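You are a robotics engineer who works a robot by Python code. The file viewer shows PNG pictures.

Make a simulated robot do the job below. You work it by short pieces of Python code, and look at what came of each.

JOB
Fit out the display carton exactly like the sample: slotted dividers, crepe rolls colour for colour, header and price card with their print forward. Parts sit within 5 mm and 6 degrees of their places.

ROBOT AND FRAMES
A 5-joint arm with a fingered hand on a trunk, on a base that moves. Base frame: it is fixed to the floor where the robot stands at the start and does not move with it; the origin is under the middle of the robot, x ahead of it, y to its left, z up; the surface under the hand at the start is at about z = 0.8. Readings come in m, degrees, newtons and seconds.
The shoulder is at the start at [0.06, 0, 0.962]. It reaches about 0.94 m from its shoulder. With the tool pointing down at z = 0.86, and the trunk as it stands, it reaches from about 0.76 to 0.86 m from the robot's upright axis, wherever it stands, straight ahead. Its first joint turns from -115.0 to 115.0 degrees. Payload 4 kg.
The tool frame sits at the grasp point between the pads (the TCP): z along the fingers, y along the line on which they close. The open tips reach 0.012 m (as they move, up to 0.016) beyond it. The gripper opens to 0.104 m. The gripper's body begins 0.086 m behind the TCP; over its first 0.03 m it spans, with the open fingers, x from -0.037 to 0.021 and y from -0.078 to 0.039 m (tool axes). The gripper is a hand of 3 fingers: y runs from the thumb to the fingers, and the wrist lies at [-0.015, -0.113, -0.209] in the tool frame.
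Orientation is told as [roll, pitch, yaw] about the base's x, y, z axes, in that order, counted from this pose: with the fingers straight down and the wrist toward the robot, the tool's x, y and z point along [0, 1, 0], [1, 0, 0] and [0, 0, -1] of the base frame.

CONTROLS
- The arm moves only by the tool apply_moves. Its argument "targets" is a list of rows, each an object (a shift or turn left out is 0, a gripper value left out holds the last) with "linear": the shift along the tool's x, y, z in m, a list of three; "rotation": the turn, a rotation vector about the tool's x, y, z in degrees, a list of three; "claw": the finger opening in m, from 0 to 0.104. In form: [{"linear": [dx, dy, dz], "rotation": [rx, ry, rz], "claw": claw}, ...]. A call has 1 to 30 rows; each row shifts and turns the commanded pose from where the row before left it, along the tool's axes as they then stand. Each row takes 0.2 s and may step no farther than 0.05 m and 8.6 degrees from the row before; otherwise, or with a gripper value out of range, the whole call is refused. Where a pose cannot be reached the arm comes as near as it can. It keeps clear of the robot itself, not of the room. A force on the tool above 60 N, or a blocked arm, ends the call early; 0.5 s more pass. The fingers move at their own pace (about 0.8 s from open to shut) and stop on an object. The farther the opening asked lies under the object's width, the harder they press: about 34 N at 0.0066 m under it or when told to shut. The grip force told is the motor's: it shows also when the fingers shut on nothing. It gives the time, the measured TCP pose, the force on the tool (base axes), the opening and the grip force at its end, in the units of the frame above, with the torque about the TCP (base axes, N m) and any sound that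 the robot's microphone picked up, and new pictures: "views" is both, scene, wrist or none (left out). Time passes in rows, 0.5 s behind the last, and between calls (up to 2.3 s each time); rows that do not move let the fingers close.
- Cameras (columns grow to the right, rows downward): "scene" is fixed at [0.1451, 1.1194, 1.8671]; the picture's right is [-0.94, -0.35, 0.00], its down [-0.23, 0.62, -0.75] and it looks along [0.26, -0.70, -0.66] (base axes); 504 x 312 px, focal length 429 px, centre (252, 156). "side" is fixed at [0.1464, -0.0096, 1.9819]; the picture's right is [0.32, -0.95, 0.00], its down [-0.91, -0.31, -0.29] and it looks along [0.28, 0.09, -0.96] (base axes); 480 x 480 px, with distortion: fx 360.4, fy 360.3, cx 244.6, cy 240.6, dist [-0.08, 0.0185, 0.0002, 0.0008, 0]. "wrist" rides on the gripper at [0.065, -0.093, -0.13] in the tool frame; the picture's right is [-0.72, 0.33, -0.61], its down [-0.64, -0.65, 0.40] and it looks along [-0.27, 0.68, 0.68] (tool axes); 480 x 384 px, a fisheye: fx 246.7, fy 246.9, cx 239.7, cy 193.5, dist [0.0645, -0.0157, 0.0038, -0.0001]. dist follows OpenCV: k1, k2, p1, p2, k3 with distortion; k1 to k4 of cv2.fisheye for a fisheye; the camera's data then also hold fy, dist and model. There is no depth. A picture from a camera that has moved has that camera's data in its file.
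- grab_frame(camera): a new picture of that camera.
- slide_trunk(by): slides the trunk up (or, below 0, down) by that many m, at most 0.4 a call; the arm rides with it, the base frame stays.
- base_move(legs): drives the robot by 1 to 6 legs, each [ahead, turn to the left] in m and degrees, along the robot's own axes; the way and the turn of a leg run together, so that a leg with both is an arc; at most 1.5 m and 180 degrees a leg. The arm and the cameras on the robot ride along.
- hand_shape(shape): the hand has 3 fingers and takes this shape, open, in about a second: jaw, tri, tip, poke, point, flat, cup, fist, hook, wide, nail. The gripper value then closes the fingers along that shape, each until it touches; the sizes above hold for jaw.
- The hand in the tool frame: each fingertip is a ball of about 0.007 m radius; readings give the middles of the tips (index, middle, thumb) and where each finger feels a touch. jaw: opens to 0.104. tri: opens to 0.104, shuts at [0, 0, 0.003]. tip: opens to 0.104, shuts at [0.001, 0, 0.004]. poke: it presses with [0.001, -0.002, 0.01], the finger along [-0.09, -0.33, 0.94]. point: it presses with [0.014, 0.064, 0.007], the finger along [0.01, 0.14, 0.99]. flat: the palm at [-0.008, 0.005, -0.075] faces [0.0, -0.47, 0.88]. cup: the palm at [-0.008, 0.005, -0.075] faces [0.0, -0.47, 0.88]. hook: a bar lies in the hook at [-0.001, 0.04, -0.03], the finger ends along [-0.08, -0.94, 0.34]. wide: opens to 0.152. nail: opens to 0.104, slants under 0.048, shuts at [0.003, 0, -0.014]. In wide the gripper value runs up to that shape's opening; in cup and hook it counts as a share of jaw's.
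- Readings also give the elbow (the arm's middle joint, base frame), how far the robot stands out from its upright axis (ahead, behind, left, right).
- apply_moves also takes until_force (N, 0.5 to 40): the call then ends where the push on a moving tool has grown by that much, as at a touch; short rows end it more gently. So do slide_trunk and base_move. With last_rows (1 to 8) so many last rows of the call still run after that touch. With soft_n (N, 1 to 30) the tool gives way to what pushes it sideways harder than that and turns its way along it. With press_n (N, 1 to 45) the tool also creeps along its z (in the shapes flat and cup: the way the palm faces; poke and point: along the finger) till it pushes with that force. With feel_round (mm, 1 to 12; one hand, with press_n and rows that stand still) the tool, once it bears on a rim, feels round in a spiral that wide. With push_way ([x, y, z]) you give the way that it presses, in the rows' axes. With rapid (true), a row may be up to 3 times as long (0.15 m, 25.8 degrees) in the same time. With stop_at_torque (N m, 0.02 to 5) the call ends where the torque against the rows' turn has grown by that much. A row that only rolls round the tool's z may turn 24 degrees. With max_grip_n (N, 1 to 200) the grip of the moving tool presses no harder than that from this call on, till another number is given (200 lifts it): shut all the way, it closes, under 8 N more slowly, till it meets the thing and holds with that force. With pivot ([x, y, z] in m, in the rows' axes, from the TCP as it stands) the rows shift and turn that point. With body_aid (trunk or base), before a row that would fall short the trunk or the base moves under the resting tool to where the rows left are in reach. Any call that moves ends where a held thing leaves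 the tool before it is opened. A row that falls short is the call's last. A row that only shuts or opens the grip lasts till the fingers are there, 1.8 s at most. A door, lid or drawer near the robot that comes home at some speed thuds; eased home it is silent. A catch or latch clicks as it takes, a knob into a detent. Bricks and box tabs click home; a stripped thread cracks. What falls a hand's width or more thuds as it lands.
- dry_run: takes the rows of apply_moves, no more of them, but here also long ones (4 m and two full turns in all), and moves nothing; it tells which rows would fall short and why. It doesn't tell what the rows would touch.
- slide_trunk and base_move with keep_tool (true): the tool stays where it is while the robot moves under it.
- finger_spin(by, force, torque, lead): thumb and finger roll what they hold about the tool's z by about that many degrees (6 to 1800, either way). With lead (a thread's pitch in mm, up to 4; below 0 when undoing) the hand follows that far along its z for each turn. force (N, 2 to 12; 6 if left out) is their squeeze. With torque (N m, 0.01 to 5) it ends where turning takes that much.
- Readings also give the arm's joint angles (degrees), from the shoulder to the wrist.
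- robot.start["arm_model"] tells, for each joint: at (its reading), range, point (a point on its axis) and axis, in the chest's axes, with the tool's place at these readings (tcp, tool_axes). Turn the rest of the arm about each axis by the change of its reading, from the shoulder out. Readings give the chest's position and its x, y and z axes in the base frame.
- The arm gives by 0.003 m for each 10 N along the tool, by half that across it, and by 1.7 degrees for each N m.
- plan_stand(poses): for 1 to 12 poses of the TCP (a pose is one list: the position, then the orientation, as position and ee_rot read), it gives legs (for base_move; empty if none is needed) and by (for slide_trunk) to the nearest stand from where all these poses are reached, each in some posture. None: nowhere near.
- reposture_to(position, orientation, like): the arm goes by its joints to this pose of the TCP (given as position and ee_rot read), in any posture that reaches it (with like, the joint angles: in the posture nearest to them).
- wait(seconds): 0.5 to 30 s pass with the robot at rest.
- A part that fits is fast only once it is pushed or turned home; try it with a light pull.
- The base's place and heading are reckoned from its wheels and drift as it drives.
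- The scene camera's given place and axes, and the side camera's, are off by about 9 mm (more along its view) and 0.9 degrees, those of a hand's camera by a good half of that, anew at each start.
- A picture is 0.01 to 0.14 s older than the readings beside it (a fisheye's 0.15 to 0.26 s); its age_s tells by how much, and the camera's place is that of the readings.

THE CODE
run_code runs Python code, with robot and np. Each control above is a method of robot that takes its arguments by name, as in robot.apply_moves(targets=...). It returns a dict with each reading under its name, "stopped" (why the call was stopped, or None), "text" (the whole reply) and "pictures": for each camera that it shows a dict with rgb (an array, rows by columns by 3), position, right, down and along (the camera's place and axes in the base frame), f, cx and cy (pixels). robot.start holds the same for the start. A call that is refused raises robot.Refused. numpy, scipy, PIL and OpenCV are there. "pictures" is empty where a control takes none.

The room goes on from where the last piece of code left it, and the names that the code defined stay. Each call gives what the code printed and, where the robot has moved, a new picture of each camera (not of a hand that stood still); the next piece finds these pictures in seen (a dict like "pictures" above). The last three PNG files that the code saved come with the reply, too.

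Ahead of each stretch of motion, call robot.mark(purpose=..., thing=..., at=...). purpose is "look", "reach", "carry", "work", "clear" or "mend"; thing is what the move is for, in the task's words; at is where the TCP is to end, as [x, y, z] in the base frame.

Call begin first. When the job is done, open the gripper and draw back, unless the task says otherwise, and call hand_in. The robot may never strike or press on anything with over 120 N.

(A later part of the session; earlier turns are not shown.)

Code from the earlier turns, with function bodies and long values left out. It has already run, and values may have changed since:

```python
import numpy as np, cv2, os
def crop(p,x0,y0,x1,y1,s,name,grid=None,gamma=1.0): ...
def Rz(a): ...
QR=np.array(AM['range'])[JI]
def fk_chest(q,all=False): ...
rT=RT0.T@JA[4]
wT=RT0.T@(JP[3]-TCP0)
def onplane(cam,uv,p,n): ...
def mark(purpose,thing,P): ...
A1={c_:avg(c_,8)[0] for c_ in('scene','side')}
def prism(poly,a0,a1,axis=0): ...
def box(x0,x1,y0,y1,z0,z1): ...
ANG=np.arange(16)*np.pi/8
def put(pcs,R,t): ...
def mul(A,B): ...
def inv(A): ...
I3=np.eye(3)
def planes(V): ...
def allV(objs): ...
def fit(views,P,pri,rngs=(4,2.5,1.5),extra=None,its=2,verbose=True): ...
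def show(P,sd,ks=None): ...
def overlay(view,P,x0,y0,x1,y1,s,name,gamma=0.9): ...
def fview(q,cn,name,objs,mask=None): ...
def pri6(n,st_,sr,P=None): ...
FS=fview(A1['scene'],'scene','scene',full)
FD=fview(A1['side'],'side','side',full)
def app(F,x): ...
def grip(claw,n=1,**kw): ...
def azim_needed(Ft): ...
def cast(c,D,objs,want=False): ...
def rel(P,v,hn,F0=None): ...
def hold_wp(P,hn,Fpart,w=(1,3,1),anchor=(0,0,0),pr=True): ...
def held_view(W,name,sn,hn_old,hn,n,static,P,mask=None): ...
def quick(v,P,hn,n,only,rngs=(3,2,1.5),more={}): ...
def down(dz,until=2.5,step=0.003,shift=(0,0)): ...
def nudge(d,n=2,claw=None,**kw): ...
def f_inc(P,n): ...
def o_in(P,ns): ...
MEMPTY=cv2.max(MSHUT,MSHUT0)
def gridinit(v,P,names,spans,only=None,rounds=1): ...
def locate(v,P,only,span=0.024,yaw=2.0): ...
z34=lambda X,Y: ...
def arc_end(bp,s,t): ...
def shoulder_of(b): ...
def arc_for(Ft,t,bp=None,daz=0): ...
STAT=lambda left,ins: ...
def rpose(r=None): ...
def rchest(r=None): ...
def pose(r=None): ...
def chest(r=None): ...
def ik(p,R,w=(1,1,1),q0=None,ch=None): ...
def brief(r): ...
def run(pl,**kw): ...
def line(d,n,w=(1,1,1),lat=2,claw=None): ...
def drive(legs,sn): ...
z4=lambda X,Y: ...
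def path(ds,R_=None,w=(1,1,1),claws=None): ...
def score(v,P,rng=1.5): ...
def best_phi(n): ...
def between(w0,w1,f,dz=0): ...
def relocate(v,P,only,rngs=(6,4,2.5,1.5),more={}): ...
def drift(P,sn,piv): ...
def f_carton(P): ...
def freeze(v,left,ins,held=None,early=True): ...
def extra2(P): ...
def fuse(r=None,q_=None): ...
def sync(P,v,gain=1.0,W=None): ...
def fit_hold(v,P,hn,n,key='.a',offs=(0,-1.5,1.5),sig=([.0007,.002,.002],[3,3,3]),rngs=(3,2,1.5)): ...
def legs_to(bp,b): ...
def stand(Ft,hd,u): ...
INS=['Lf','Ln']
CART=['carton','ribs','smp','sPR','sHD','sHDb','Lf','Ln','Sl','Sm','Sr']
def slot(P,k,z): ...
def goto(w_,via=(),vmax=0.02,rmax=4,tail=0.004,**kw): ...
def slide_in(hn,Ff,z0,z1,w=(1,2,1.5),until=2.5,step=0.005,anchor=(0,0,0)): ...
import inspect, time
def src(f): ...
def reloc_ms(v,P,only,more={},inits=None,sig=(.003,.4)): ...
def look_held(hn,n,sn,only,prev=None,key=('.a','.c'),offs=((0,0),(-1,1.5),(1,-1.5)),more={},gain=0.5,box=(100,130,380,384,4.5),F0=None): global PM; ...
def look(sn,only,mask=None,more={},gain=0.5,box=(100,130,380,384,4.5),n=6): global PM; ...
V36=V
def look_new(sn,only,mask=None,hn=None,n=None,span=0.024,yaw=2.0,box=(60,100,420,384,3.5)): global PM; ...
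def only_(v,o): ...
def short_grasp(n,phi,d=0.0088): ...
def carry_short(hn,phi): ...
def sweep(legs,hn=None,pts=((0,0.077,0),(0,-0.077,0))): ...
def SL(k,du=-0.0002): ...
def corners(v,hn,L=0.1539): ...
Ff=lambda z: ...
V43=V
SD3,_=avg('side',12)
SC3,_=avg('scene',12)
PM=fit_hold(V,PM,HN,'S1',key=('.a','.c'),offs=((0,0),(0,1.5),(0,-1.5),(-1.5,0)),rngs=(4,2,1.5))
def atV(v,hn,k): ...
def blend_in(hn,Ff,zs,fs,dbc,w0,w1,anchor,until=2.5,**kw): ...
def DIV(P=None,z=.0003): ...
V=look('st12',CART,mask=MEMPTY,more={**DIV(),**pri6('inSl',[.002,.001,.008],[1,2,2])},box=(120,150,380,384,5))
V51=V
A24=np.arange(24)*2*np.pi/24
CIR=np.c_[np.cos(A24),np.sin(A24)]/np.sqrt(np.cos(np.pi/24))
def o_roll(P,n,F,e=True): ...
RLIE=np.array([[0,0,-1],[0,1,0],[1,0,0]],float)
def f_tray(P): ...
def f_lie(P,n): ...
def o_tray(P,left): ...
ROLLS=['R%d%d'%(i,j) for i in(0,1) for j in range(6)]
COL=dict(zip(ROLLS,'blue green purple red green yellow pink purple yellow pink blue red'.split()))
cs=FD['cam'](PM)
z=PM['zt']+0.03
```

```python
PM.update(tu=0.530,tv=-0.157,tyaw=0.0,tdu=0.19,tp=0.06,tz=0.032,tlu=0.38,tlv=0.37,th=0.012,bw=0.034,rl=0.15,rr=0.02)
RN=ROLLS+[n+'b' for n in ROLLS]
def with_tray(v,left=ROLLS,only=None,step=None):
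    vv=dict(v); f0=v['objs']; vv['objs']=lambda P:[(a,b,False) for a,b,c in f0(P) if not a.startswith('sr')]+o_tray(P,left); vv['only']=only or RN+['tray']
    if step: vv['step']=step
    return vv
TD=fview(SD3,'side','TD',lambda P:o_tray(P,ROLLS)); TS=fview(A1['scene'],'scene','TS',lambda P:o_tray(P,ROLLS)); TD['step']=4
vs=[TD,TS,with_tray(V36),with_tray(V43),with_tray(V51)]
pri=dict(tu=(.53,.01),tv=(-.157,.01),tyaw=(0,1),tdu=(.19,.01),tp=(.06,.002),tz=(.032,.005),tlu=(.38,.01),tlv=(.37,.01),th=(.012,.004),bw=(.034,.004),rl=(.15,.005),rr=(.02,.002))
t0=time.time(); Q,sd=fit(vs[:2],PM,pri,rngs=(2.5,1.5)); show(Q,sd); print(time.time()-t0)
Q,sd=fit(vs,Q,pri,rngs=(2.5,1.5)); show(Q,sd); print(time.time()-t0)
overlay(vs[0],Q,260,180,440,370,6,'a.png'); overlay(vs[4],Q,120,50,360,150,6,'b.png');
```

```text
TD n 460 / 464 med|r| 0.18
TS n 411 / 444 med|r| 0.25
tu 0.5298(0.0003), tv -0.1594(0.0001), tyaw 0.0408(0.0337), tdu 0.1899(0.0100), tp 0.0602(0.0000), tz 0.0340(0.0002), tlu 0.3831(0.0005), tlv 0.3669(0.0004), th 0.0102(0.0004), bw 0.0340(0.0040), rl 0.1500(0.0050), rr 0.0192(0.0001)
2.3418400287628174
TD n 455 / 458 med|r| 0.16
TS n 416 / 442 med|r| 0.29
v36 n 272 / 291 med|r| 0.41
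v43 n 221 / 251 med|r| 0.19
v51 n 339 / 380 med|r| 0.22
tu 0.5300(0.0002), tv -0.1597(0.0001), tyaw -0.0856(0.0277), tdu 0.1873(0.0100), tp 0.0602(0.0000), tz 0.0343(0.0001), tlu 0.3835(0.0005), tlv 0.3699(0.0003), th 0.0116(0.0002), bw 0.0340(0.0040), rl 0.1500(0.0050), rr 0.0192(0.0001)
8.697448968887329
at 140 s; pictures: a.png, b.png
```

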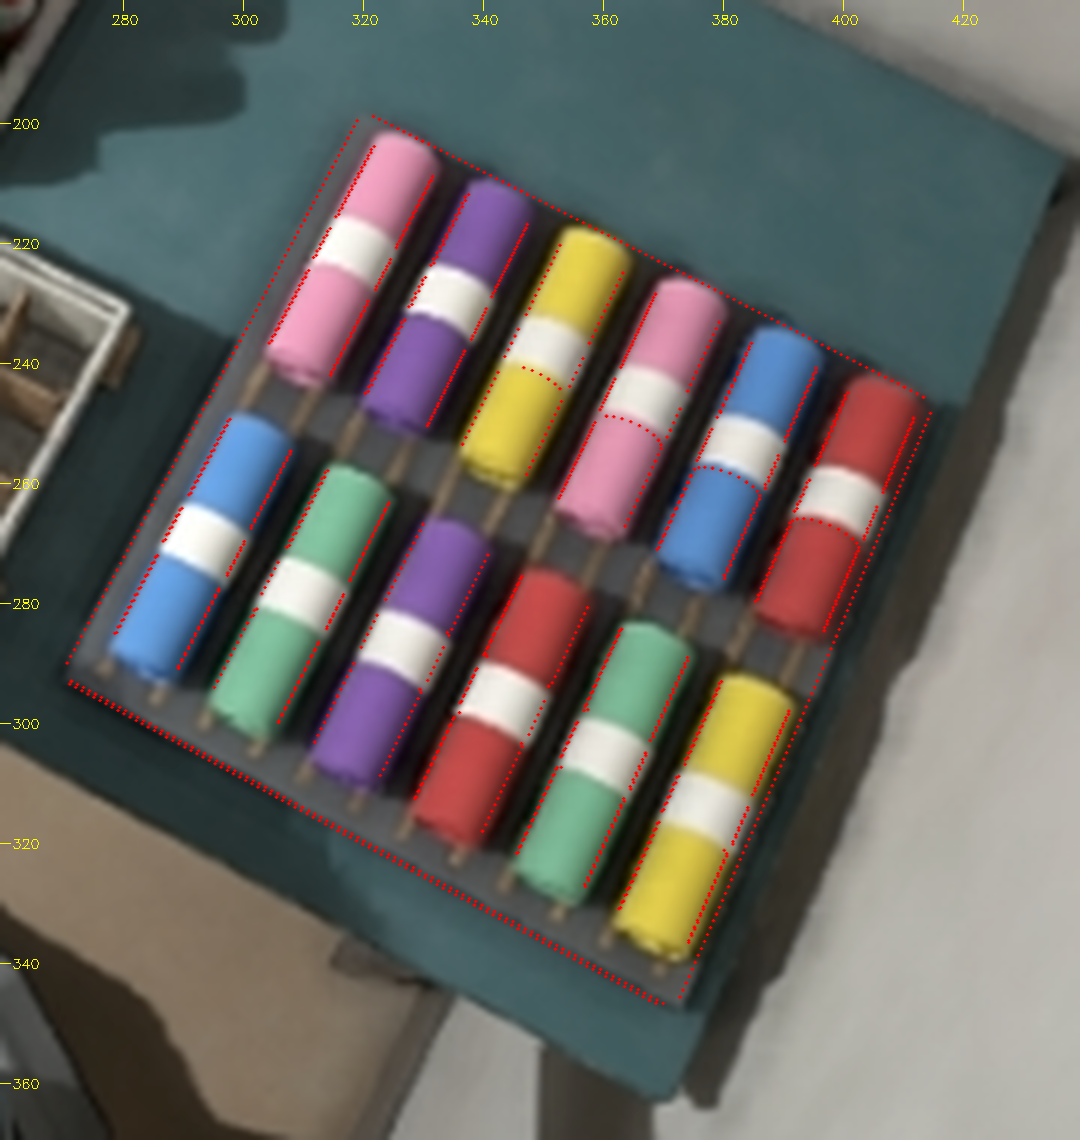

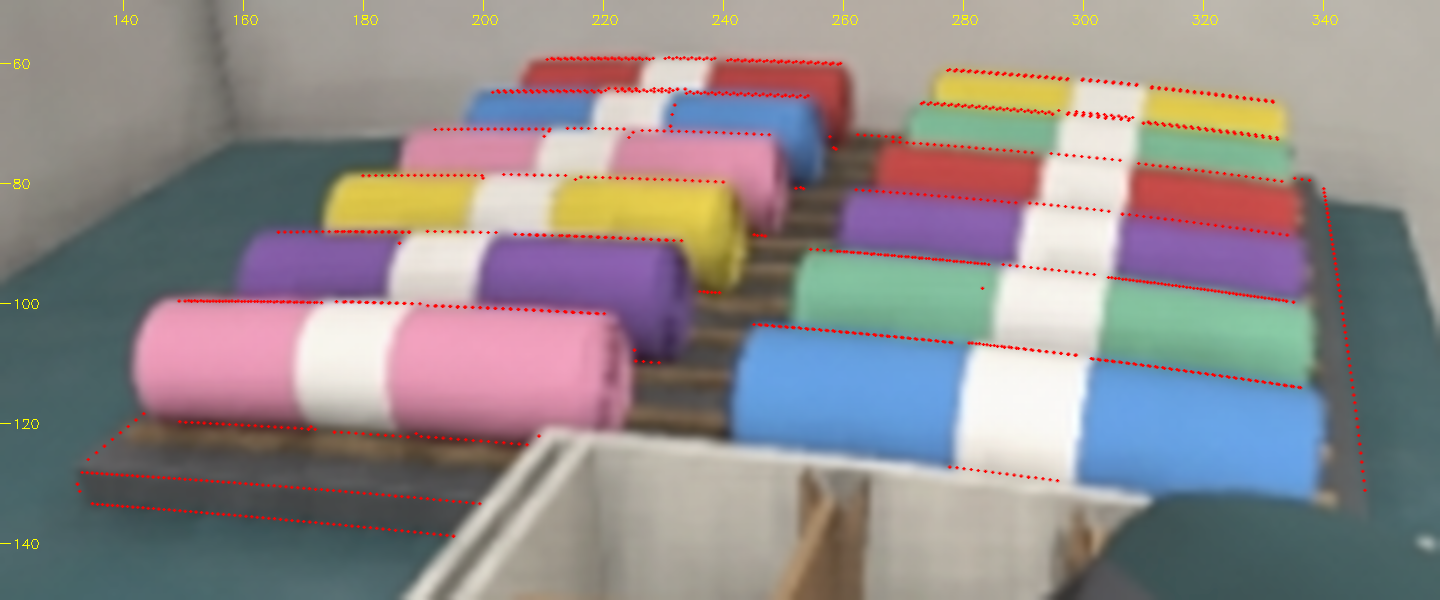

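```python
def samples(cam,objs,shape,mask,step=4,only=None):
    I=[];J=[];own=[];off=0;rnd=[]
    for name,pcs,e in objs:
        for V in pcs:
            n=len(V)//2
            if e and (only is None or name in only):
                if n>=16:
                    N,d=planes(V); fr=(N@cam.c-d)>0; uv_=cam.proj(V[:n]); k=max(1,int(round(step*0.8/np.linalg.norm(uv_-np.roll(uv_,1,0),axis=1).mean())))
                    for i in range(n):
                        if fr[i]!=fr[(i-1)%n]: I.append(off+i);J.append(off+n+i);own.append(name);rnd.append(False)
                        if i%k==0:
                            for a_,b_ in((i,(i+1)%n),(n+i,n+(i+1)%n)): I.append(off+a_);J.append(off+b_);own.append(name);rnd.append(True)
                else:
                    for i in range(n):
                        for a_,b_ in((i,(i+1)%n),(n+i,n+(i+1)%n),(i,n+i)): I.append(off+a_);J.append(off+b_);own.append(name);rnd.append(False)
            off+=len(V)
    V=allV(objs);I=np.array(I);J=np.array(J);own=np.array(own);rnd=np.array(rnd)
    L=np.linalg.norm(cam.proj(V[I])-cam.proj(V[J]),axis=1); L=np.minimum(L,700); n=np.where(rnd,1,np.where(L>4.5,np.maximum(1,((L-3)/step).astype(int)),0))
    e=np.repeat(np.arange(len(I)),n); k=np.concatenate([np.arange(x) for x in n]); f=np.where(rnd[e],0.5,(1.5+(k+0.5)/n[e]*(L[e]-3))/np.maximum(L[e],1e-6))
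    i,j,own=I[e],J[e],own[e]; X=V[i]+(V[j]-V[i])*f[:,None]; uv=cam.proj(X)
    dist=np.linalg.norm(X-cam.c,axis=1); cs=(X-cam.c)@cam.R[:,2]/dist
    ok=(uv[:,0]>4)&(uv[:,0]<shape[1]-4)&(uv[:,1]>4)&(uv[:,1]<shape[0]-4)&(cs>0.3)
    if mask is not None: ok[ok]=mask[uv[ok,1].astype(int),uv[ok,0].astype(int)]==0
    i,j,f,X,uv,dist,own=[a_[ok] for a_ in(i,j,f,X,uv,dist,own)]
    tb,_=cast(cam.c,(X-cam.c)/dist[:,None],objs); ok=tb>dist-0.0004
    i,j,f,X,uv,own=[a_[ok] for a_ in(i,j,f,X,uv,own)]
    t=cam.proj(X+(V[j]-V[i])*1e-3)-uv; t/=np.linalg.norm(t,axis=1)[:,None]; nr=np.c_[-t[:,1],t[:,0]]
    pr=np.r_[uv+0.3*nr,uv-0.3*nr]; _,ID=cast(cam.c,cam.ray(pr),objs); ok=ID[:len(uv)]!=ID[len(uv):]
    return [a_[ok] for a_ in(i,j,f,uv,nr,own)]
def o_roll(P,n,F,e=True):
    r,L,b=P['rr'],P['rl'],P['bw']/2
    return [(n,put([prism(CIR*r,0,L,2)],*F),e),(n+'b',put([prism(CIR*(r+0.0002),L/2-b,L/2+b,2)],*F),e)]
pri.update({n+'.u':(0,.002) for n in ROLLS}); pri.update({n+'.v':(0,.0005) for n in ROLLS})
for v in vs[2:]: pri.update(pri6(v['name'],.0003,.08,Q))
t0=time.time(); Q,sd=fit(vs,Q,pri,rngs=(2.5,1.5,1.5)); show(Q,sd); print(time.time()-t0)
overlay(vs[0],Q,260,180,440,370,6,'a.png'); overlay(vs[4],Q,120,50,360,150,6,'b.png'); overlay(vs[2],Q,110,110,340,230,6,'c.png');
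```

```text
TD n 561 / 579 med|r| 0.18
TS n 475 / 520 med|r| 0.23
v36 n 360 / 398 med|r| 0.2
v43 n 315 / 348 med|r| 0.15
v51 n 421 / 467 med|r| 0.15
tu 0.5302(0.0002), tv -0.1595(0.0001), tyaw 0.1715(0.0419), tdu 0.1909(0.0012), tp 0.0602(0.0001), tz 0.0347(0.0002), tlu 0.3846(0.0004), tlv 0.3709(0.0004), th 0.0125(0.0002), bw 0.0309(0.0001), rl 0.1488(0.0001), rr 0.0189(0.0001), R00.u -0.0014(0.0006), R01.u -0.0013(0.0006), R02.u -0.0014(0.0006), R03.u -0.0014(0.0006), R04.u -0.0013(0.0006), R05.u -0.0016(0.0006), R10.u -0.0011(0.0006), R11.u -0.0014(0.0006), R12.u -0.0016(0.0006), R13.u -0.0016(0.0006), R14.u -0.0016(0.0006), R15.u -0.0013(0.0006), R00.v 0.0003(0.0003), R01.v 0.0003(0.0003), R02.v 0.0003(0.0002), R03.v -0.0000(0.0002), R04.v -0.0002(0.0003), R05.v 0.0002(0.0003), R10.v -0.0008(0.0003), R11.v -0.0003(0.0003), R12.v -0.0000(0.0002), R13.v -0.0003(0.0002), R14.v -0.0004(0.0003), R15.v -0.0001(0.0003), v36.x -0.0002(0.0002), v36.y -0.0008(0.0002), v36.z -0.0014(0.0003), v36.a 0.2393(0.0371), v36.b 0.0361(0.0436), v36.c -0.3779(0.0324), v43.x -0.0007(0.0002), v43.y 0.0026(0.0002), v43.z -0.0034(0.0003), v43.a -0.0085(0.0308), v43.b 0.2492(0.0407), v43.c -0.1326(0.0303), v51.x -0.0007(0.0002), v51.y 0.0010(0.0002), v51.z 0.0006(0.0002), v51.a -0.0774(0.0312), v51.b 0.0649(0.0319), v51.c -0.1122(0.0288)
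15.666020631790161
at 140 s; pictures: a.png, b.png, c.png
```

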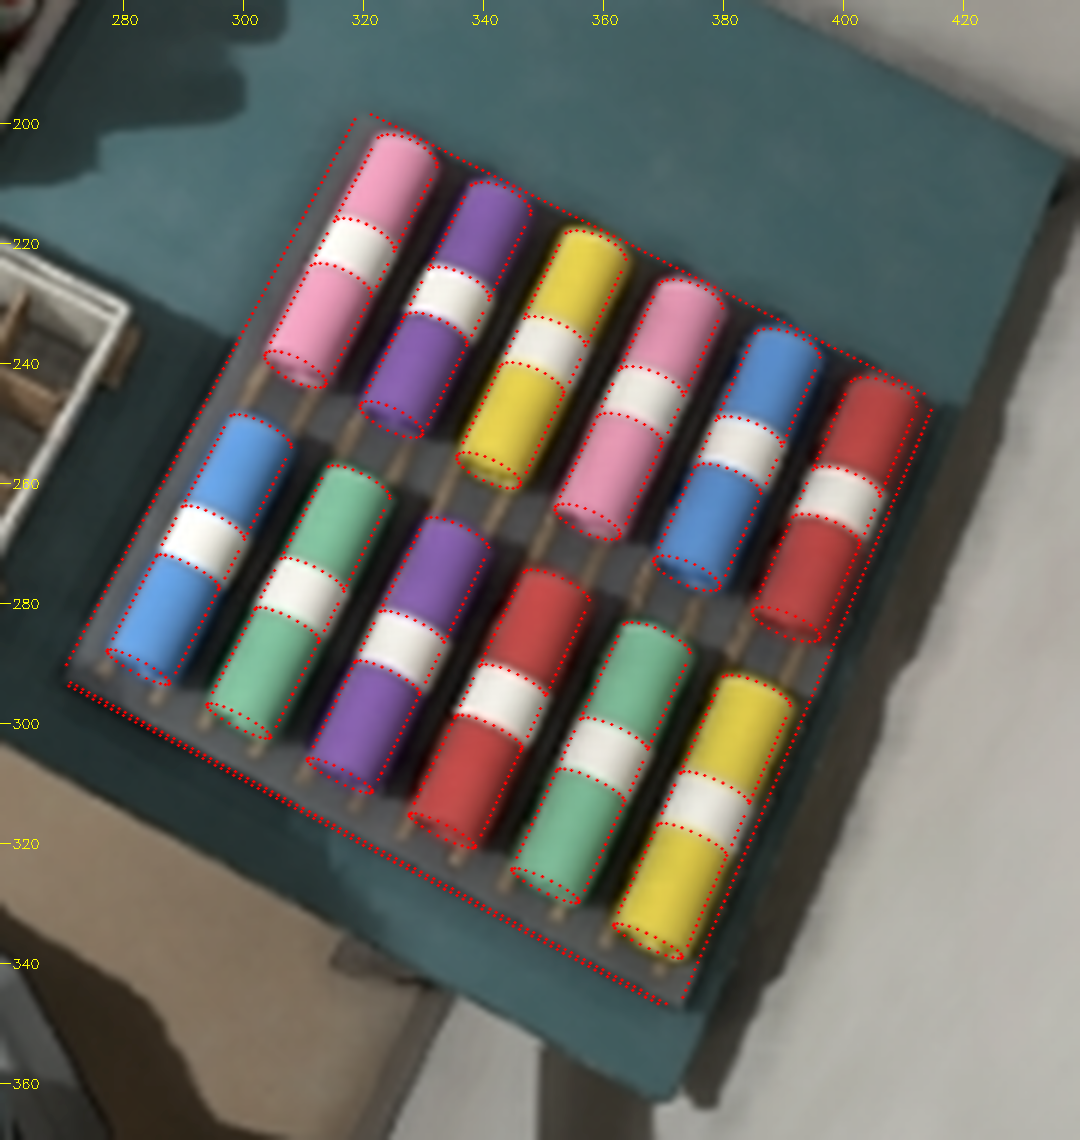

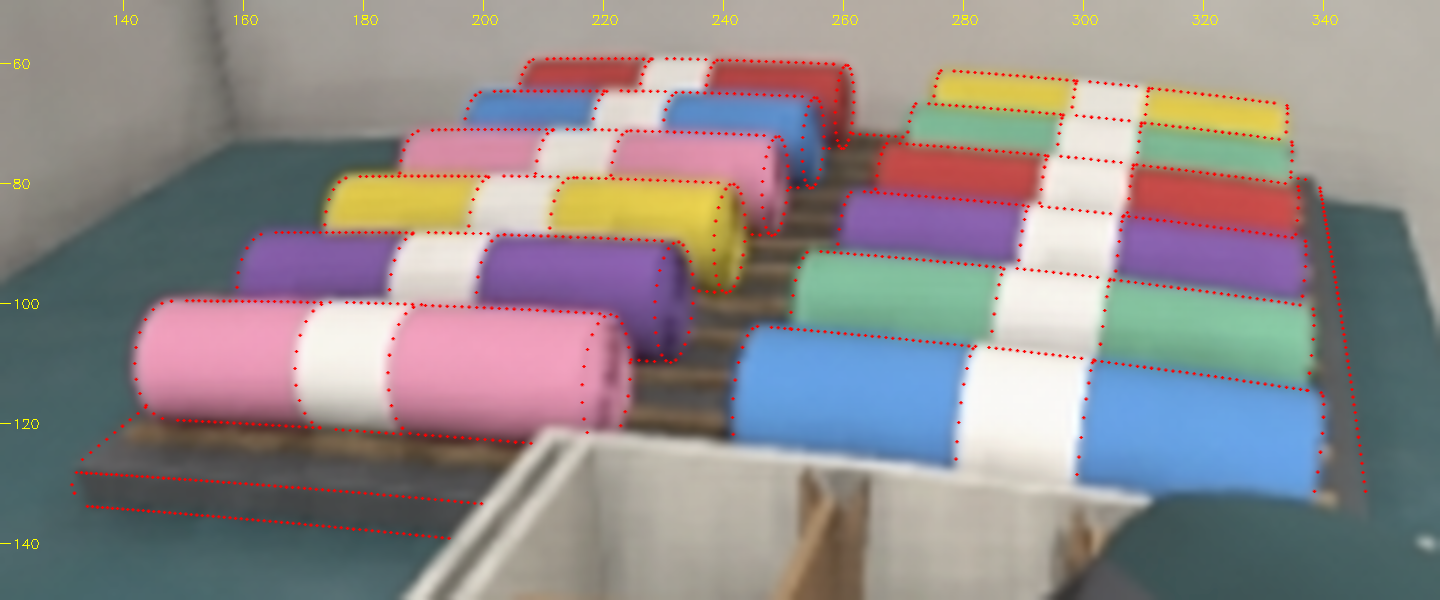

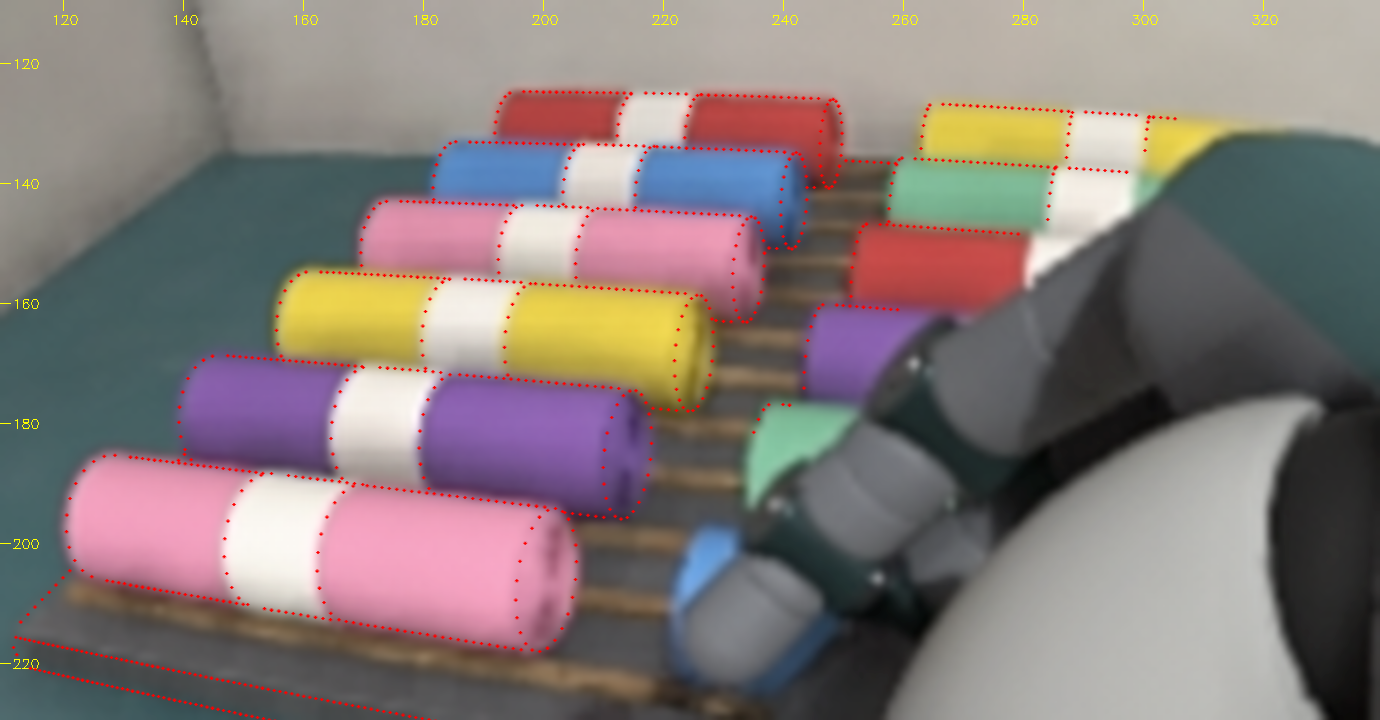

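```python
for k in ('tu','tv','tyaw','tdu','tp','tz','tlu','tlv','th','bw','rl','rr'): PM[k]=Q[k]
PM['tu']+=-0.0014; PM['rr']=0.019; PM['rl']=0.149
print(rT,wT,QR.tolist())
def hand_spheres(w):
    t=w/2+0.007; S_=[]
    def chain(name,pts):
        for (a,ra),(b,rb) in zip(pts[:-1],pts[1:]):
            a=np.array(a);b=np.array(b); n=max(2,int(np.linalg.norm(b-a)/0.004))
            for f in np.linspace(0,1,n): S_.append((name,a+(b-a)*f,ra+(rb-ra)*f))
    for name,x,dy,k in(('index',0.006,0,0.50),('middle',-0.011,0.0005,0.58)):
        tip=np.array([x,t+dy,0.004]); pip=np.array([x,0.0385+k*(t-0.0135)+dy,-0.026]); dip=tip+(pip-tip)*0.37
        chain(name,[(tip,.007),(dip,.0075),(pip,.0085),((x*1.2,0.029,-0.068),.011)])
    chain('thumb',[((0,-t-0.001,0.003),.007),((0,-t-0.006+0.12*(t-0.018),-0.010),.0085),((0,-0.034-0.5*(t-0.018),-0.045),.012),((0,-0.035,-0.085),.022)])
    for y in np.linspace(-0.066,0.027,6): chain('body',[((-0.025,y,-0.098),.012),((0.009,y,-0.098),.012)])
    chain('arm',[((-0.008,-0.03,-0.12),.03),((-0.015,-0.113,-0.209),.042)]); chain('cam',[((0.065,-0.093,-0.13),.02),((0.06,-0.1,-0.15),.02)])
    return np.array([s[0] for s in S_]),np.array([s[1] for s in S_]),np.array([s[2] for s in S_])
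def d_cyl(X,F):
    Y=(X-F[1])@F[0]; a=np.hypot(Y[:,0],Y[:,1])-PM['rr']; b=np.abs(Y[:,2]-PM['rl']/2)-PM['rl']/2
    return np.where((a>0)&(b>0),np.hypot(a,b),np.maximum(a,b))
def grasp_in_roll(phi,psi=0,e=0.014):
    """tool frame in the roll's frame (roll x = up on the tray, z = toward its top end); fingers centred on the axis"""
    c,s=np.cos(np.radians(phi)),np.sin(np.radians(phi))
    R=np.array([[s,0,-c],[0,-1,0],[-c,0,-s]]); off=0.5*((0.0025*s+0.004*c)+0.003*c)
    return mul((Rz(psi),np.zeros(3)),(R,np.array([off,0,PM['rl']-e])))
def clear_pick(n,Ft,left,w=0.043,pr=False):
    nm,X,r_=hand_spheres(w); X=X@Ft[0].T+Ft[1]; out={}
    for m in left:
        if m!=n: d=d_cyl(X,f_lie(PM,m))-r_; i=d.argmin(); out[m]=(d[i],nm[i])
    d=X[:,2]-r_-PM['zt']-PM['th']; i=d.argmin(); out['tray']=(d[i],nm[i])
    c=f_lie(PM,n)[1]; d=np.hypot(np.abs(X[:,1]-c[1])-0.015,X[:,2]-(PM['zt']+PM['th']+0.005))-0.003-r_; i=d.argmin(); out['rail']=(d[i],nm[i])
    d=X[:,1]-r_+0.385; i=d.argmin(); out['wall']=(d[i],nm[i])
    return {k:(round(v[0]*1e3,1),str(v[1])) for k,v in out.items() if v[0]<0.012}
print(np.linalg.det(grasp_in_roll(50)[0]))
for phi in(35,45,55):
    for psi in(-20,-10,0,10,20):
        Ft=mul(f_lie(PM,'R13'),grasp_in_roll(phi,psi)); print(phi,psi,'az',round(azim_needed(Ft)[0],1),'y up',round(Ft[0][2,1],2),clear_pick('R13',Ft,ROLLS))
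```

```text
[-0.0001  0.6019  0.7986] [-0.015  -0.1134 -0.2092] [[-112.0, 112.0], [-18.0, 155.0], [2.0, 147.0], [-115.0, 115.0], [-172.0, 172.0]]
1.0
35 -20 az -36.6 y up -0.34 {'R04': (np.float64(7.8), 'middle'), 'R12': (np.float64(8.7), 'thumb'), 'R14': (np.float64(-13.3), 'index'), 'tray': (np.float64(-0.3), 'middle'), 'rail': (np.float64(0.8), 'middle')}
35 -10 az -46.1 y up -0.17 {'R12': (np.float64(5.9), 'thumb'), 'R14': (np.float64(-5.9), 'index'), 'tray': (np.float64(4.3), 'middle'), 'rail': (np.float64(4.4), 'middle')}
35 0 az -52.6 y up 0.0 {'R12': (np.float64(2.0), 'thumb'), 'R14': (np.float64(-3.8), 'middle'), 'tray': (np.float64(9.2), 'middle'), 'rail': (np.float64(8.3), 'middle')}
35 10 az -56.9 y up 0.17 {'R12': (np.float64(-2.3), 'thumb'), 'R14': (np.float64(0.3), 'middle'), 'tray': (np.float64(11.2), 'thumb'), 'rail': (np.float64(9.1), 'thumb')}
35 20 az -59.7 y up 0.34 {'R02': (np.float64(11.9), 'thumb'), 'R12': (np.float64(-7.9), 'thumb'), 'R14': (np.float64(4.6), 'middle'), 'tray': (np.float64(6.2), 'thumb'), 'rail': (np.float64(5.1), 'thumb')}
45 -20 az -33.2 y up -0.34 {'R04': (np.float64(-0.0), 'middle'), 'R12': (np.float64(8.8), 'thumb'), 'R14': (np.float64(-11.4), 'index'), 'tray': (np.float64(-1.5), 'middle'), 'rail': (np.float64(0.2), 'middle')}
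45 -10 az -41.0 y up -0.17 {'R04': (np.float64(6.0), 'middle'), 'R12': (np.float64(5.6), 'thumb'), 'R14': (np.float64(-7.1), 'index'), 'tray': (np.float64(3.1), 'middle'), 'rail': (np.float64(3.7), 'middle')}
45 0 az -46.7 y up 0.0 {'R12': (np.float64(1.5), 'thumb'), 'R14': (np.float64(-4.3), 'middle'), 'tray': (np.float64(8.0), 'middle'), 'rail': (np.float64(7.5), 'middle')}
45 10 az -50.6 y up 0.17 {'R02': (np.float64(10.4), 'thumb'), 'R12': (np.float64(-3.1), 'thumb'), 'R14': (np.float64(-1.4), 'middle'), 'tray': (np.float64(11.3), 'thumb'), 'rail': (np.float64(9.2), 'thumb')}
45 20 az -53.2 y up 0.34 {'R02': (np.float64(1.5), 'thumb'), 'R12': (np.float64(-6.6), 'thumb'), 'R14': (np.float64(3.1), 'middle'), 'tray': (np.float64(6.3), 'thumb'), 'rail': (np.float64(5.2), 'thumb')}
55 -20 az -31.8 y up -0.34 {'R03': (np.float64(8.7), 'body'), 'R04': (np.float64(-5.5), 'middle'), 'R12': (np.float64(8.9), 'thumb'), 'R14': (np.float64(-10.6), 'index'), 'tray': (np.float64(-2.5), 'middle'), 'rail': (np.float64(-0.2), 'middle')}
55 -10 az -37.9 y up -0.17 {'R03': (np.float64(8.7), 'body'), 'R04': (np.float64(-0.4), 'middle'), 'R12': (np.float64(4.9), 'thumb'), 'R14': (np.float64(-8.3), 'index'), 'tray': (np.float64(2.0), 'middle'), 'rail': (np.float64(3.2), 'middle')}
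55 0 az -42.4 y up 0.0 {'R02': (np.float64(8.2), 'body'), 'R03': (np.float64(8.7), 'body'), 'R04': (np.float64(5.2), 'middle'), 'R12': (np.float64(0.6), 'thumb'), 'R14': (np.float64(-4.6), 'middle'), 'tray': (np.float64(7.0), 'middle'), 'rail': (np.float64(7.0), 'middle')}
55 10 az -45.6 y up 0.17 {'R02': (np.float64(-1.9), 'body'), 'R03': (np.float64(8.7), 'body'), 'R04': (np.float64(11.1), 'middle'), 'R12': (np.float64(-3.3), 'thumb'), 'R14': (np.float64(-3.0), 'middle'), 'tray': (np.float64(11.4), 'thumb'), 'rail': (np.float64(9.3), 'thumb')}
55 20 az -47.7 y up 0.34 {'R01': (np.float64(3.7), 'arm'), 'R02': (np.float64(-10.6), 'body'), 'R03': (np.float64(8.7), 'body'), 'R12': (np.float64(-5.3), 'thumb'), 'R14': (np.float64(1.3), 'middle'), 'tray': (np.float64(6.4), 'thumb'), 'rail': (np.float64(5.3), 'thumb')}
at 140 s; pictures: none, as the robot has not moved
```

```python
def roll_up(phi,yaz,X):
    """tool frame for a standing roll (bottom centre X) with closing axis at azimuth yaz"""
    F=(Rz(yaz+90),np.array(X,float)); return mul(F,grasp_in_roll(phi))
Ft=roll_up(45,30,[0,0,0]); print(Ft[0][:,1],azim_needed(Ft)[0])
nb={'back':(1,0),'bl':(1,1),'left':(0,1),'fl':(-1,1),'front':(-1,0),'fr':(-1,-1),'right':(0,-1),'br':(1,-1)}
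print('            ',*['%6s'%k for k in nb])
for phi in(35,45,55):
    for yaz in(-15,0,15,25,35,45,55,65,80):
        Ft=roll_up(phi,yaz,[0,0,0]); nm,X,r_=hand_spheres(0.044); X=X@Ft[0].T+Ft[1]
        print(phi,'%4d'%yaz,'%4d'%azim_needed(Ft)[0],*['%6.1f'%(1e3*(d_cyl(X,(I3,np.array([a*0.0535,b*0.0535,0])))-r_).min()) for a,b in nb.values()])
```

```text
[0.866 0.5   0.   ] -13.177321922492592
               back     bl   left     fl  front     fr  right     br
35  -15  -62  -14.2   -2.8    2.0    0.1    0.3   41.1   22.3   22.1
35    0  -47   -8.4   -6.8    9.2   -1.8   -4.4   33.5   29.9   27.2
35   15  -32   -3.8   -6.0   -0.4    1.3  -11.1   26.7   29.2   34.1
35   25  -22   -0.8   -2.5   -5.8    4.3  -12.5   23.2   24.2   39.2
35   35  -12    2.5    4.3   -9.4    8.7  -12.0   20.2   19.0   44.4
35   45   -2    6.9    8.3  -12.7   11.8  -10.5   16.1   13.7   49.6
35   55    7   11.8   13.7  -16.5    5.8   -8.5   10.9    8.7   51.5
35   65   17   17.0   18.7  -17.4    1.0   -4.1    5.0    4.1   46.3
35   80   32   24.9   23.5  -10.6   -4.2    5.6   -1.3   -1.0   38.5
45  -15  -58  -14.5    4.9    7.2    3.9    0.4   41.2   21.1   21.2
45    0  -43   -8.7   -1.3   15.1    4.3   -5.1   33.6   28.9   26.1
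45   15  -28   -5.4   -4.9    5.8    9.1  -10.8   26.8   29.3   32.9
45   25  -18   -1.6   -2.7    0.2   13.3  -11.6   23.2   24.3   38.0
45   35   -8    1.5    3.5   -5.5   18.4   -9.4   19.6   19.1   43.2
45   45    1    5.7    7.8  -11.0   21.5   -8.0   15.5   13.8   48.5
45   55   11   10.6   12.0  -14.5   15.2   -4.2   10.5    8.8   51.6
45   65   21   15.8   17.0  -14.5    9.8    1.0    6.2    4.2   46.5
45   80   36   23.7   22.6  -11.5    2.6   10.5    3.4   -1.0   38.6
55  -15  -52  -13.1   12.2   12.2    7.5    0.5   41.3   20.1   19.8
55    0  -37   -9.2    4.0   21.0   10.1   -5.8   33.6   28.0   25.2
55   15  -22   -7.1   -1.9   11.7   16.3  -10.7   26.9   29.4   31.9
55   25  -12   -2.8   -1.3    5.5   21.9  -10.2   23.2   24.3   36.9
55   35   -2    0.6    3.0   -0.5   27.5   -7.1   18.8   19.1   42.2
55   45    7    4.7    7.4   -8.3   30.5   -4.4   14.5   13.9   47.6
55   55   17    9.6   10.3  -11.9   24.1    0.3   10.6    8.9   51.7
55   65   27   14.8   14.9  -13.7   18.1    6.0    8.1    4.2   46.5
55   80   42   22.8   21.8  -11.9    9.5   15.4    7.9   -1.5   38.7
at 140 s; pictures: none, as the robot has not moved
```

```python
print(robot.start['arm_model']); print(chest()[0])
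for q in ([0,0,90,0,0],[0,0,147,0,0],[0,0,2,0,0],[0,30,100,0,0]):
    p,R=fk_chest(np.array(q,float)); print(q,np.round(p+R@wT,4),np.round(R@rT,3))
```

```text
{'at': [-0.7, 0.67, 0.0, 107.05, 0.0, 35.28, 0.57], 'range': [[-112.0, 112.0], [-18.0, 155.0], [0.0, 0.0], [2.0, 147.0], [0.0, 0.0], [-115.0, 115.0], [-172.0, 172.0]], 'point': [[0.06, -0.0001, -0.0999], [0.06, -0.0001, 0.0001], [0.0612, -0.0001, 0.1019], [0.1013, 0.0004, 0.339], [0.2208, 0.0019, 0.34], [0.4505, 0.0047, 0.2666], [0.4926, 0.0052, 0.2107]], 'axis': [[0.0, 0.0001, -1.0], [-0.0122, 0.9999, 0.0001], [0.0, 0.0, 0.0], [-0.0122, 0.9999, 0.0001], [0.0, 0.0, 0.0], [-0.0122, 0.9999, 0.0001], [0.6018, 0.0074, -0.7986]], 'slides': [False, False, False, False, False, False, False], 'tcp': [0.5638, 0.0215, 0.0575], 'tool_axes': [[-0.0043, 1.0, 0.0061], [1.0, 0.0043, 0.0], [-0.0001, 0.0061, -1.0]]}
[-0.0164  0.6486  0.959 ]
[0, 0, 90, 0, 0] [ 0.452  -0.0001  0.3768] [ 1. -0.  0.]
[0, 0, 147, 0, 0] [ 0.3218 -0.      0.0623] [ 0.545  0.    -0.839]
[0, 0, 2, 0, 0] [ 0.0724 -0.0001  0.6952] [ 0.035 -0.     0.999]
[0, 30, 100, 0, 0] [ 0.5577 -0.0001  0.0759] [ 0.766  0.    -0.643]
at 140 s; pictures: none, as the robot has not moved
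```

```python
import heapq, itertools
L1,L2,AL1,AL2=0.3415,0.353,6.9,-6.2
def planar(S,Ft,zs=0.959):
    W=app(Ft,wT); r_=Ft[0]@rT; d=np.hypot(*(W[:2]-S)); h_=W[2]-zs; D=np.hypot(d,h_)
    if D>0.684 or D<0.05: return None
    g=np.degrees(np.arccos(np.clip((D*D-L1*L1-L2*L2)/(2*L1*L2),-1,1))); q3=g+AL1-AL2
    q2=np.degrees(np.arctan2(d,h_))-np.degrees(np.arctan2(L2*np.sin(np.radians(g)),L1+L2*np.cos(np.radians(g))))-AL1
    q4=90+np.degrees(np.arcsin(-r_[2]))-q2-q3
    return (q2,q3,q4) if q2>-15 and q3<144 else None
CELLS={}
for i,row in zip((1,0,-1),('B','M','F')):
    for j in range(4): CELLS[row+str(j+1)]=(i,j)
WANT=dict(B1='blue',B2='yellow',B3='red',B4='purple',M1='red',M2='pink',M3='blue',M4='green',F1='green',F2='purple',F3='pink',F4='yellow')
def cell_uv(P,c):
    i,j=CELLS[c]; return np.array([i*(P['iu']/2+P['pit']/2+0.0015)/2,(j-1.5)*P['pit'] if j in(1,2) else np.sign(j-1.5)*(P['iv']/2+P['pit']+0.0015)/2])
def cell_X(P,c): return app(f_carton(P),np.r_[cell_uv(P,c),P['fl']])
HS=hand_spheres(0.043)
PHIS=(30,35,40,45,50,55); PSIS=np.arange(-24,26,2)
TP={}
for n in ROLLS:
    for ph in PHIS:
        for ps in PSIS:
            Ft=mul(f_lie(PM,n),grasp_in_roll(ph,ps)); X=HS[1]@Ft[0].T+Ft[1]; az,W=azim_needed(Ft)
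            cl=np.array([(d_cyl(X,f_lie(PM,m))-HS[2]).min() if m!=n else 1 for m in ROLLS]); tr=min((X[:,2]-HS[2]).min()-PM['zt']-PM['th'],(X[:,1]-HS[2]).min()+0.375)
            TP[n,ph,ps]=(az,W,Ft,cl,tr)
def picks(S,n,ph):
    e=np.array([TP[n,ph,ps][0]-np.degrees(np.arctan2(*(TP[n,ph,ps][1][:2]-S)[::-1])) for ps in PSIS]); i=np.abs(e).argmin()
    if abs(e[i])>1.2: return None
    t=TP[n,ph,PSIS[i]]
    if planar(S,t[2]) is None or t[4]<0.002: return None
    return PSIS[i],t[3],t[0]
CN=list(CELLS); CX={c:cell_X(PM,c) for c in CN}
def put_pose(S,ph,X):
    y=45
    for it in range(4):
        Ft=roll_up(ph,y,X); az,W=azim_needed(Ft); y+=np.degrees(np.arctan2(*(W[:2]-S)[::-1]))-az if it==0 else (np.degrees(np.arctan2(*(Ft[1][:2]-S)[::-1]))-az)*0
        break
    y=np.degrees(np.arctan2(*(X[:2]-S)[::-1]))+np.degrees(np.arctan(np.cos(np.radians(ph))*0.7986/0.6019))
    for it in range(3):
        Ft=roll_up(ph,y,X); az,W=azim_needed(Ft); d=W[:2]-S; y+=(np.degrees(np.arctan2(d[1],d[0]))-az)*np.hypot(*d)/np.hypot(*(X[:2]-S))
    return y,roll_up(ph,y,X)
def puts(S,c,ph):
    y,Ft=put_pose(S,ph,CX[c])
    if planar(S,Ft) is None or planar(S,(Ft[0],Ft[1]+[0,0,0.165])) is None: return None
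    X=HS[1]@Ft[0].T+Ft[1]
    return y,np.array([(d_cyl(X,(I3,CX[m]))-HS[2]).min() if m!=c else 1 for m in CN]),azim_needed(Ft)[0]
STS=[np.array([su,sv]) for su in(-0.12,-0.08,-0.04,0.0) for sv in np.arange(0.08,0.6,0.03)]
t0=time.time()
PK={(k,n,ph):picks(S_,n,ph) for k,S_ in enumerate(STS) for n in ROLLS for ph in PHIS}
PT={(k,c,ph):puts(S_,c,ph) for k,S_ in enumerate(STS) for c in CN for ph in PHIS}
print(time.time()-t0)
def search(mp,mq,hop=True):
    cnt=itertools.count(); S0=np.array([0.018,0.70]); D=np.array([[0 if a is b else 1+2*np.linalg.norm(a-b)+6*max(0,abs((a-b)@[0.88,-0.47])-0.3*np.linalg.norm(a-b)) for b in STS] for a in STS])
    cur={(0,0):(np.array([1+2*np.linalg.norm(s-S0) for s in STS]),[[] for s in STS])}
    for step in range(12):
        nxt={}
        for (gone,filled),(cost,paths) in cur.items():
            pres=np.array([not gone>>i&1 for i in range(12)]); fil=np.array([bool(filled>>i&1) for i in range(12)])
            tot=cost[:,None]+D*(step>0)+(step==0)*1e3*(1-np.eye(len(STS))); c1=tot.min(0); a1=tot.argmin(0)
            for ci,c in enumerate(CN):
                if fil[ci]: continue
                i,j=CELLS[c]
                if any(not fil[CN.index(m)] for m in CN if CELLS[m] in((i+1,j),(i,j-1))): continue
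                for ri,n in enumerate(ROLLS):
                    if not pres[ri] or COL[n]!=WANT[c]: continue
                    for ph in PHIS:
                        okp=np.array([PK[k,n,ph] is not None and PK[k,n,ph][1][pres].min()>mp for k in range(len(STS))])
                        if not okp.any(): continue
                        okq=np.array([PT[k,c,ph] is not None and (not fil.any() or PT[k,c,ph][1][fil].min()>mq) for k in range(len(STS))])
                        t2=np.where(okp,c1,1e9)[:,None]+D*1.2+np.where(okq,0,1e9)[None]+0.002*abs(ph-45); c2=t2.min(0); a2=t2.argmin(0)
                        key=(gone|1<<ri,filled|1<<ci); old=nxt.setdefault(key,(np.full(len(STS),1e8),[None]*len(STS)))
                        for k in np.nonzero(c2<old[0])[0]: old[0][k]=c2[k]; old[1][k]=paths[a1[a2[k]]]+[(n,c,ph,a2[k],k,pres,fil)]
        cur={k:v for k,v in nxt.items() if v[0].min()<1e7}
        if not cur: print('none at',step); return
    cost,paths=list(cur.values())[0]; k=cost.argmin(); print('cost',cost[k])
    for n,c,ph,a_,b_,pres,fil in paths[k]:
        p_,q_=PK[a_,n,ph],PT[b_,c,ph]; print(n,COL[n],c,'phi',ph,'S',STS[a_],'psi',p_[0],'az',round(p_[2]),'clr',round(p_[1][pres].min()*1e3,1),'| S',STS[b_],'yaz',round(q_[0]),'clr',round(q_[1][fil].min()*1e3,1) if fil.any() else '')
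search(0.001,0.003); print(time.time()-t0)
search(-0.0045,0.003)
```

```text
7.66878342628479
cost 14.441284785107992
R00 blue B1 phi 45 S [0.   0.44] psi 22 az -54 clr 4.0 | S [0.   0.44] yaz 12 clr 
R05 yellow B2 phi 35 S [-0.08  0.2 ] psi -2 az -51 clr 2.8 | S [-0.08  0.2 ] yaz 47 clr 12.8
R15 red M1 phi 40 S [-0.08  0.2 ] psi -12 az -42 clr 6.5 | S [-0.08  0.2 ] yaz 39 clr 3.7
R10 pink M2 phi 55 S [0.   0.56] psi 22 az -48 clr 2.2 | S [-0.12  0.14] yaz 42 clr 3.5
R04 green F1 phi 45 S [-0.12  0.14] psi -8 az -42 clr 4.9 | S [-0.12  0.14] yaz 43 clr 4.8
R03 red B3 phi 45 S [-0.12  0.26] psi -2 az -46 clr 2.2 | S [-0.12  0.26] yaz 42 clr 15.6
R14 blue M3 phi 45 S [-0.12  0.26] psi -12 az -40 clr 6.4 | S [-0.12  0.26] yaz 42 clr 4.3
R02 purple F2 phi 40 S [-0.12  0.26] psi -12 az -42 clr 6.5 | S [-0.12  0.26] yaz 38 clr 3.3
R11 purple B4 phi 55 S [0.  0.5] psi 22 az -48 clr 2.2 | S [0.  0.5] yaz 15 clr 27.4
R13 pink F3 phi 35 S [0.   0.44] psi -4 az -50 clr 3.8 | S [-0.12  0.35] yaz 36 clr 3.1
R01 green M4 phi 40 S [-0.12  0.35] psi -10 az -43 clr 163.2 | S [-0.12  0.35] yaz 41 clr 4.3
R12 yellow F4 phi 55 S [-0.12  0.35] psi -10 az -38 clr 1000.0 | S [-0.12  0.26] yaz 41 clr 3.1
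8.046865463256836
cost 10.127980740999929
R00 blue B1 phi 45 S [0.   0.44] psi 22 az -54 clr 4.0 | S [0.   0.44] yaz 12 clr 
R12 yellow B2 phi 45 S [0.   0.44] psi 2 az -48 clr -3.9 | S [0.   0.44] yaz 17 clr 28.5
R03 red B3 phi 50 S [-0.08  0.2 ] psi 0 az -44 clr -4.5 | S [-0.08  0.2 ] yaz 45 clr 14.1
R15 red M1 phi 40 S [-0.08  0.2 ] psi -12 az -42 clr 6.5 | S [-0.08  0.2 ] yaz 39 clr 3.7
R11 purple B4 phi 45 S [0.   0.44] psi -4 az -45 clr 3.1 | S [0.   0.44] yaz 27 clr 23.1
R10 pink M2 phi 40 S [0.   0.44] psi -12 az -42 clr 8.5 | S [-0.08  0.26] yaz 38 clr 3.4
R14 blue M3 phi 45 S [-0.08  0.26] psi -10 az -41 clr 5.6 | S [-0.08  0.26] yaz 42 clr 4.2
R04 green F1 phi 35 S [-0.08  0.26] psi -2 az -51 clr -4.3 | S [-0.12  0.23] yaz 38 clr 3.7
R02 purple F2 phi 45 S [-0.12  0.23] psi -12 az -40 clr 6.4 | S [-0.12  0.23] yaz 39 clr 3.1
R01 green M4 phi 45 S [-0.08  0.29] psi -8 az -42 clr 164.9 | S [-0.08  0.29] yaz 44 clr 5.4
R13 pink F3 phi 45 S [-0.08  0.29] psi -12 az -40 clr 50.9 | S [-0.12  0.26] yaz 42 clr 4.2
R05 yellow F4 phi 45 S [-0.12  0.26] psi 14 az -52 clr 1000.0 | S [-0.12  0.26] yaz 48 clr 6.9
at 140 s; pictures: none, as the robot has not moved
```

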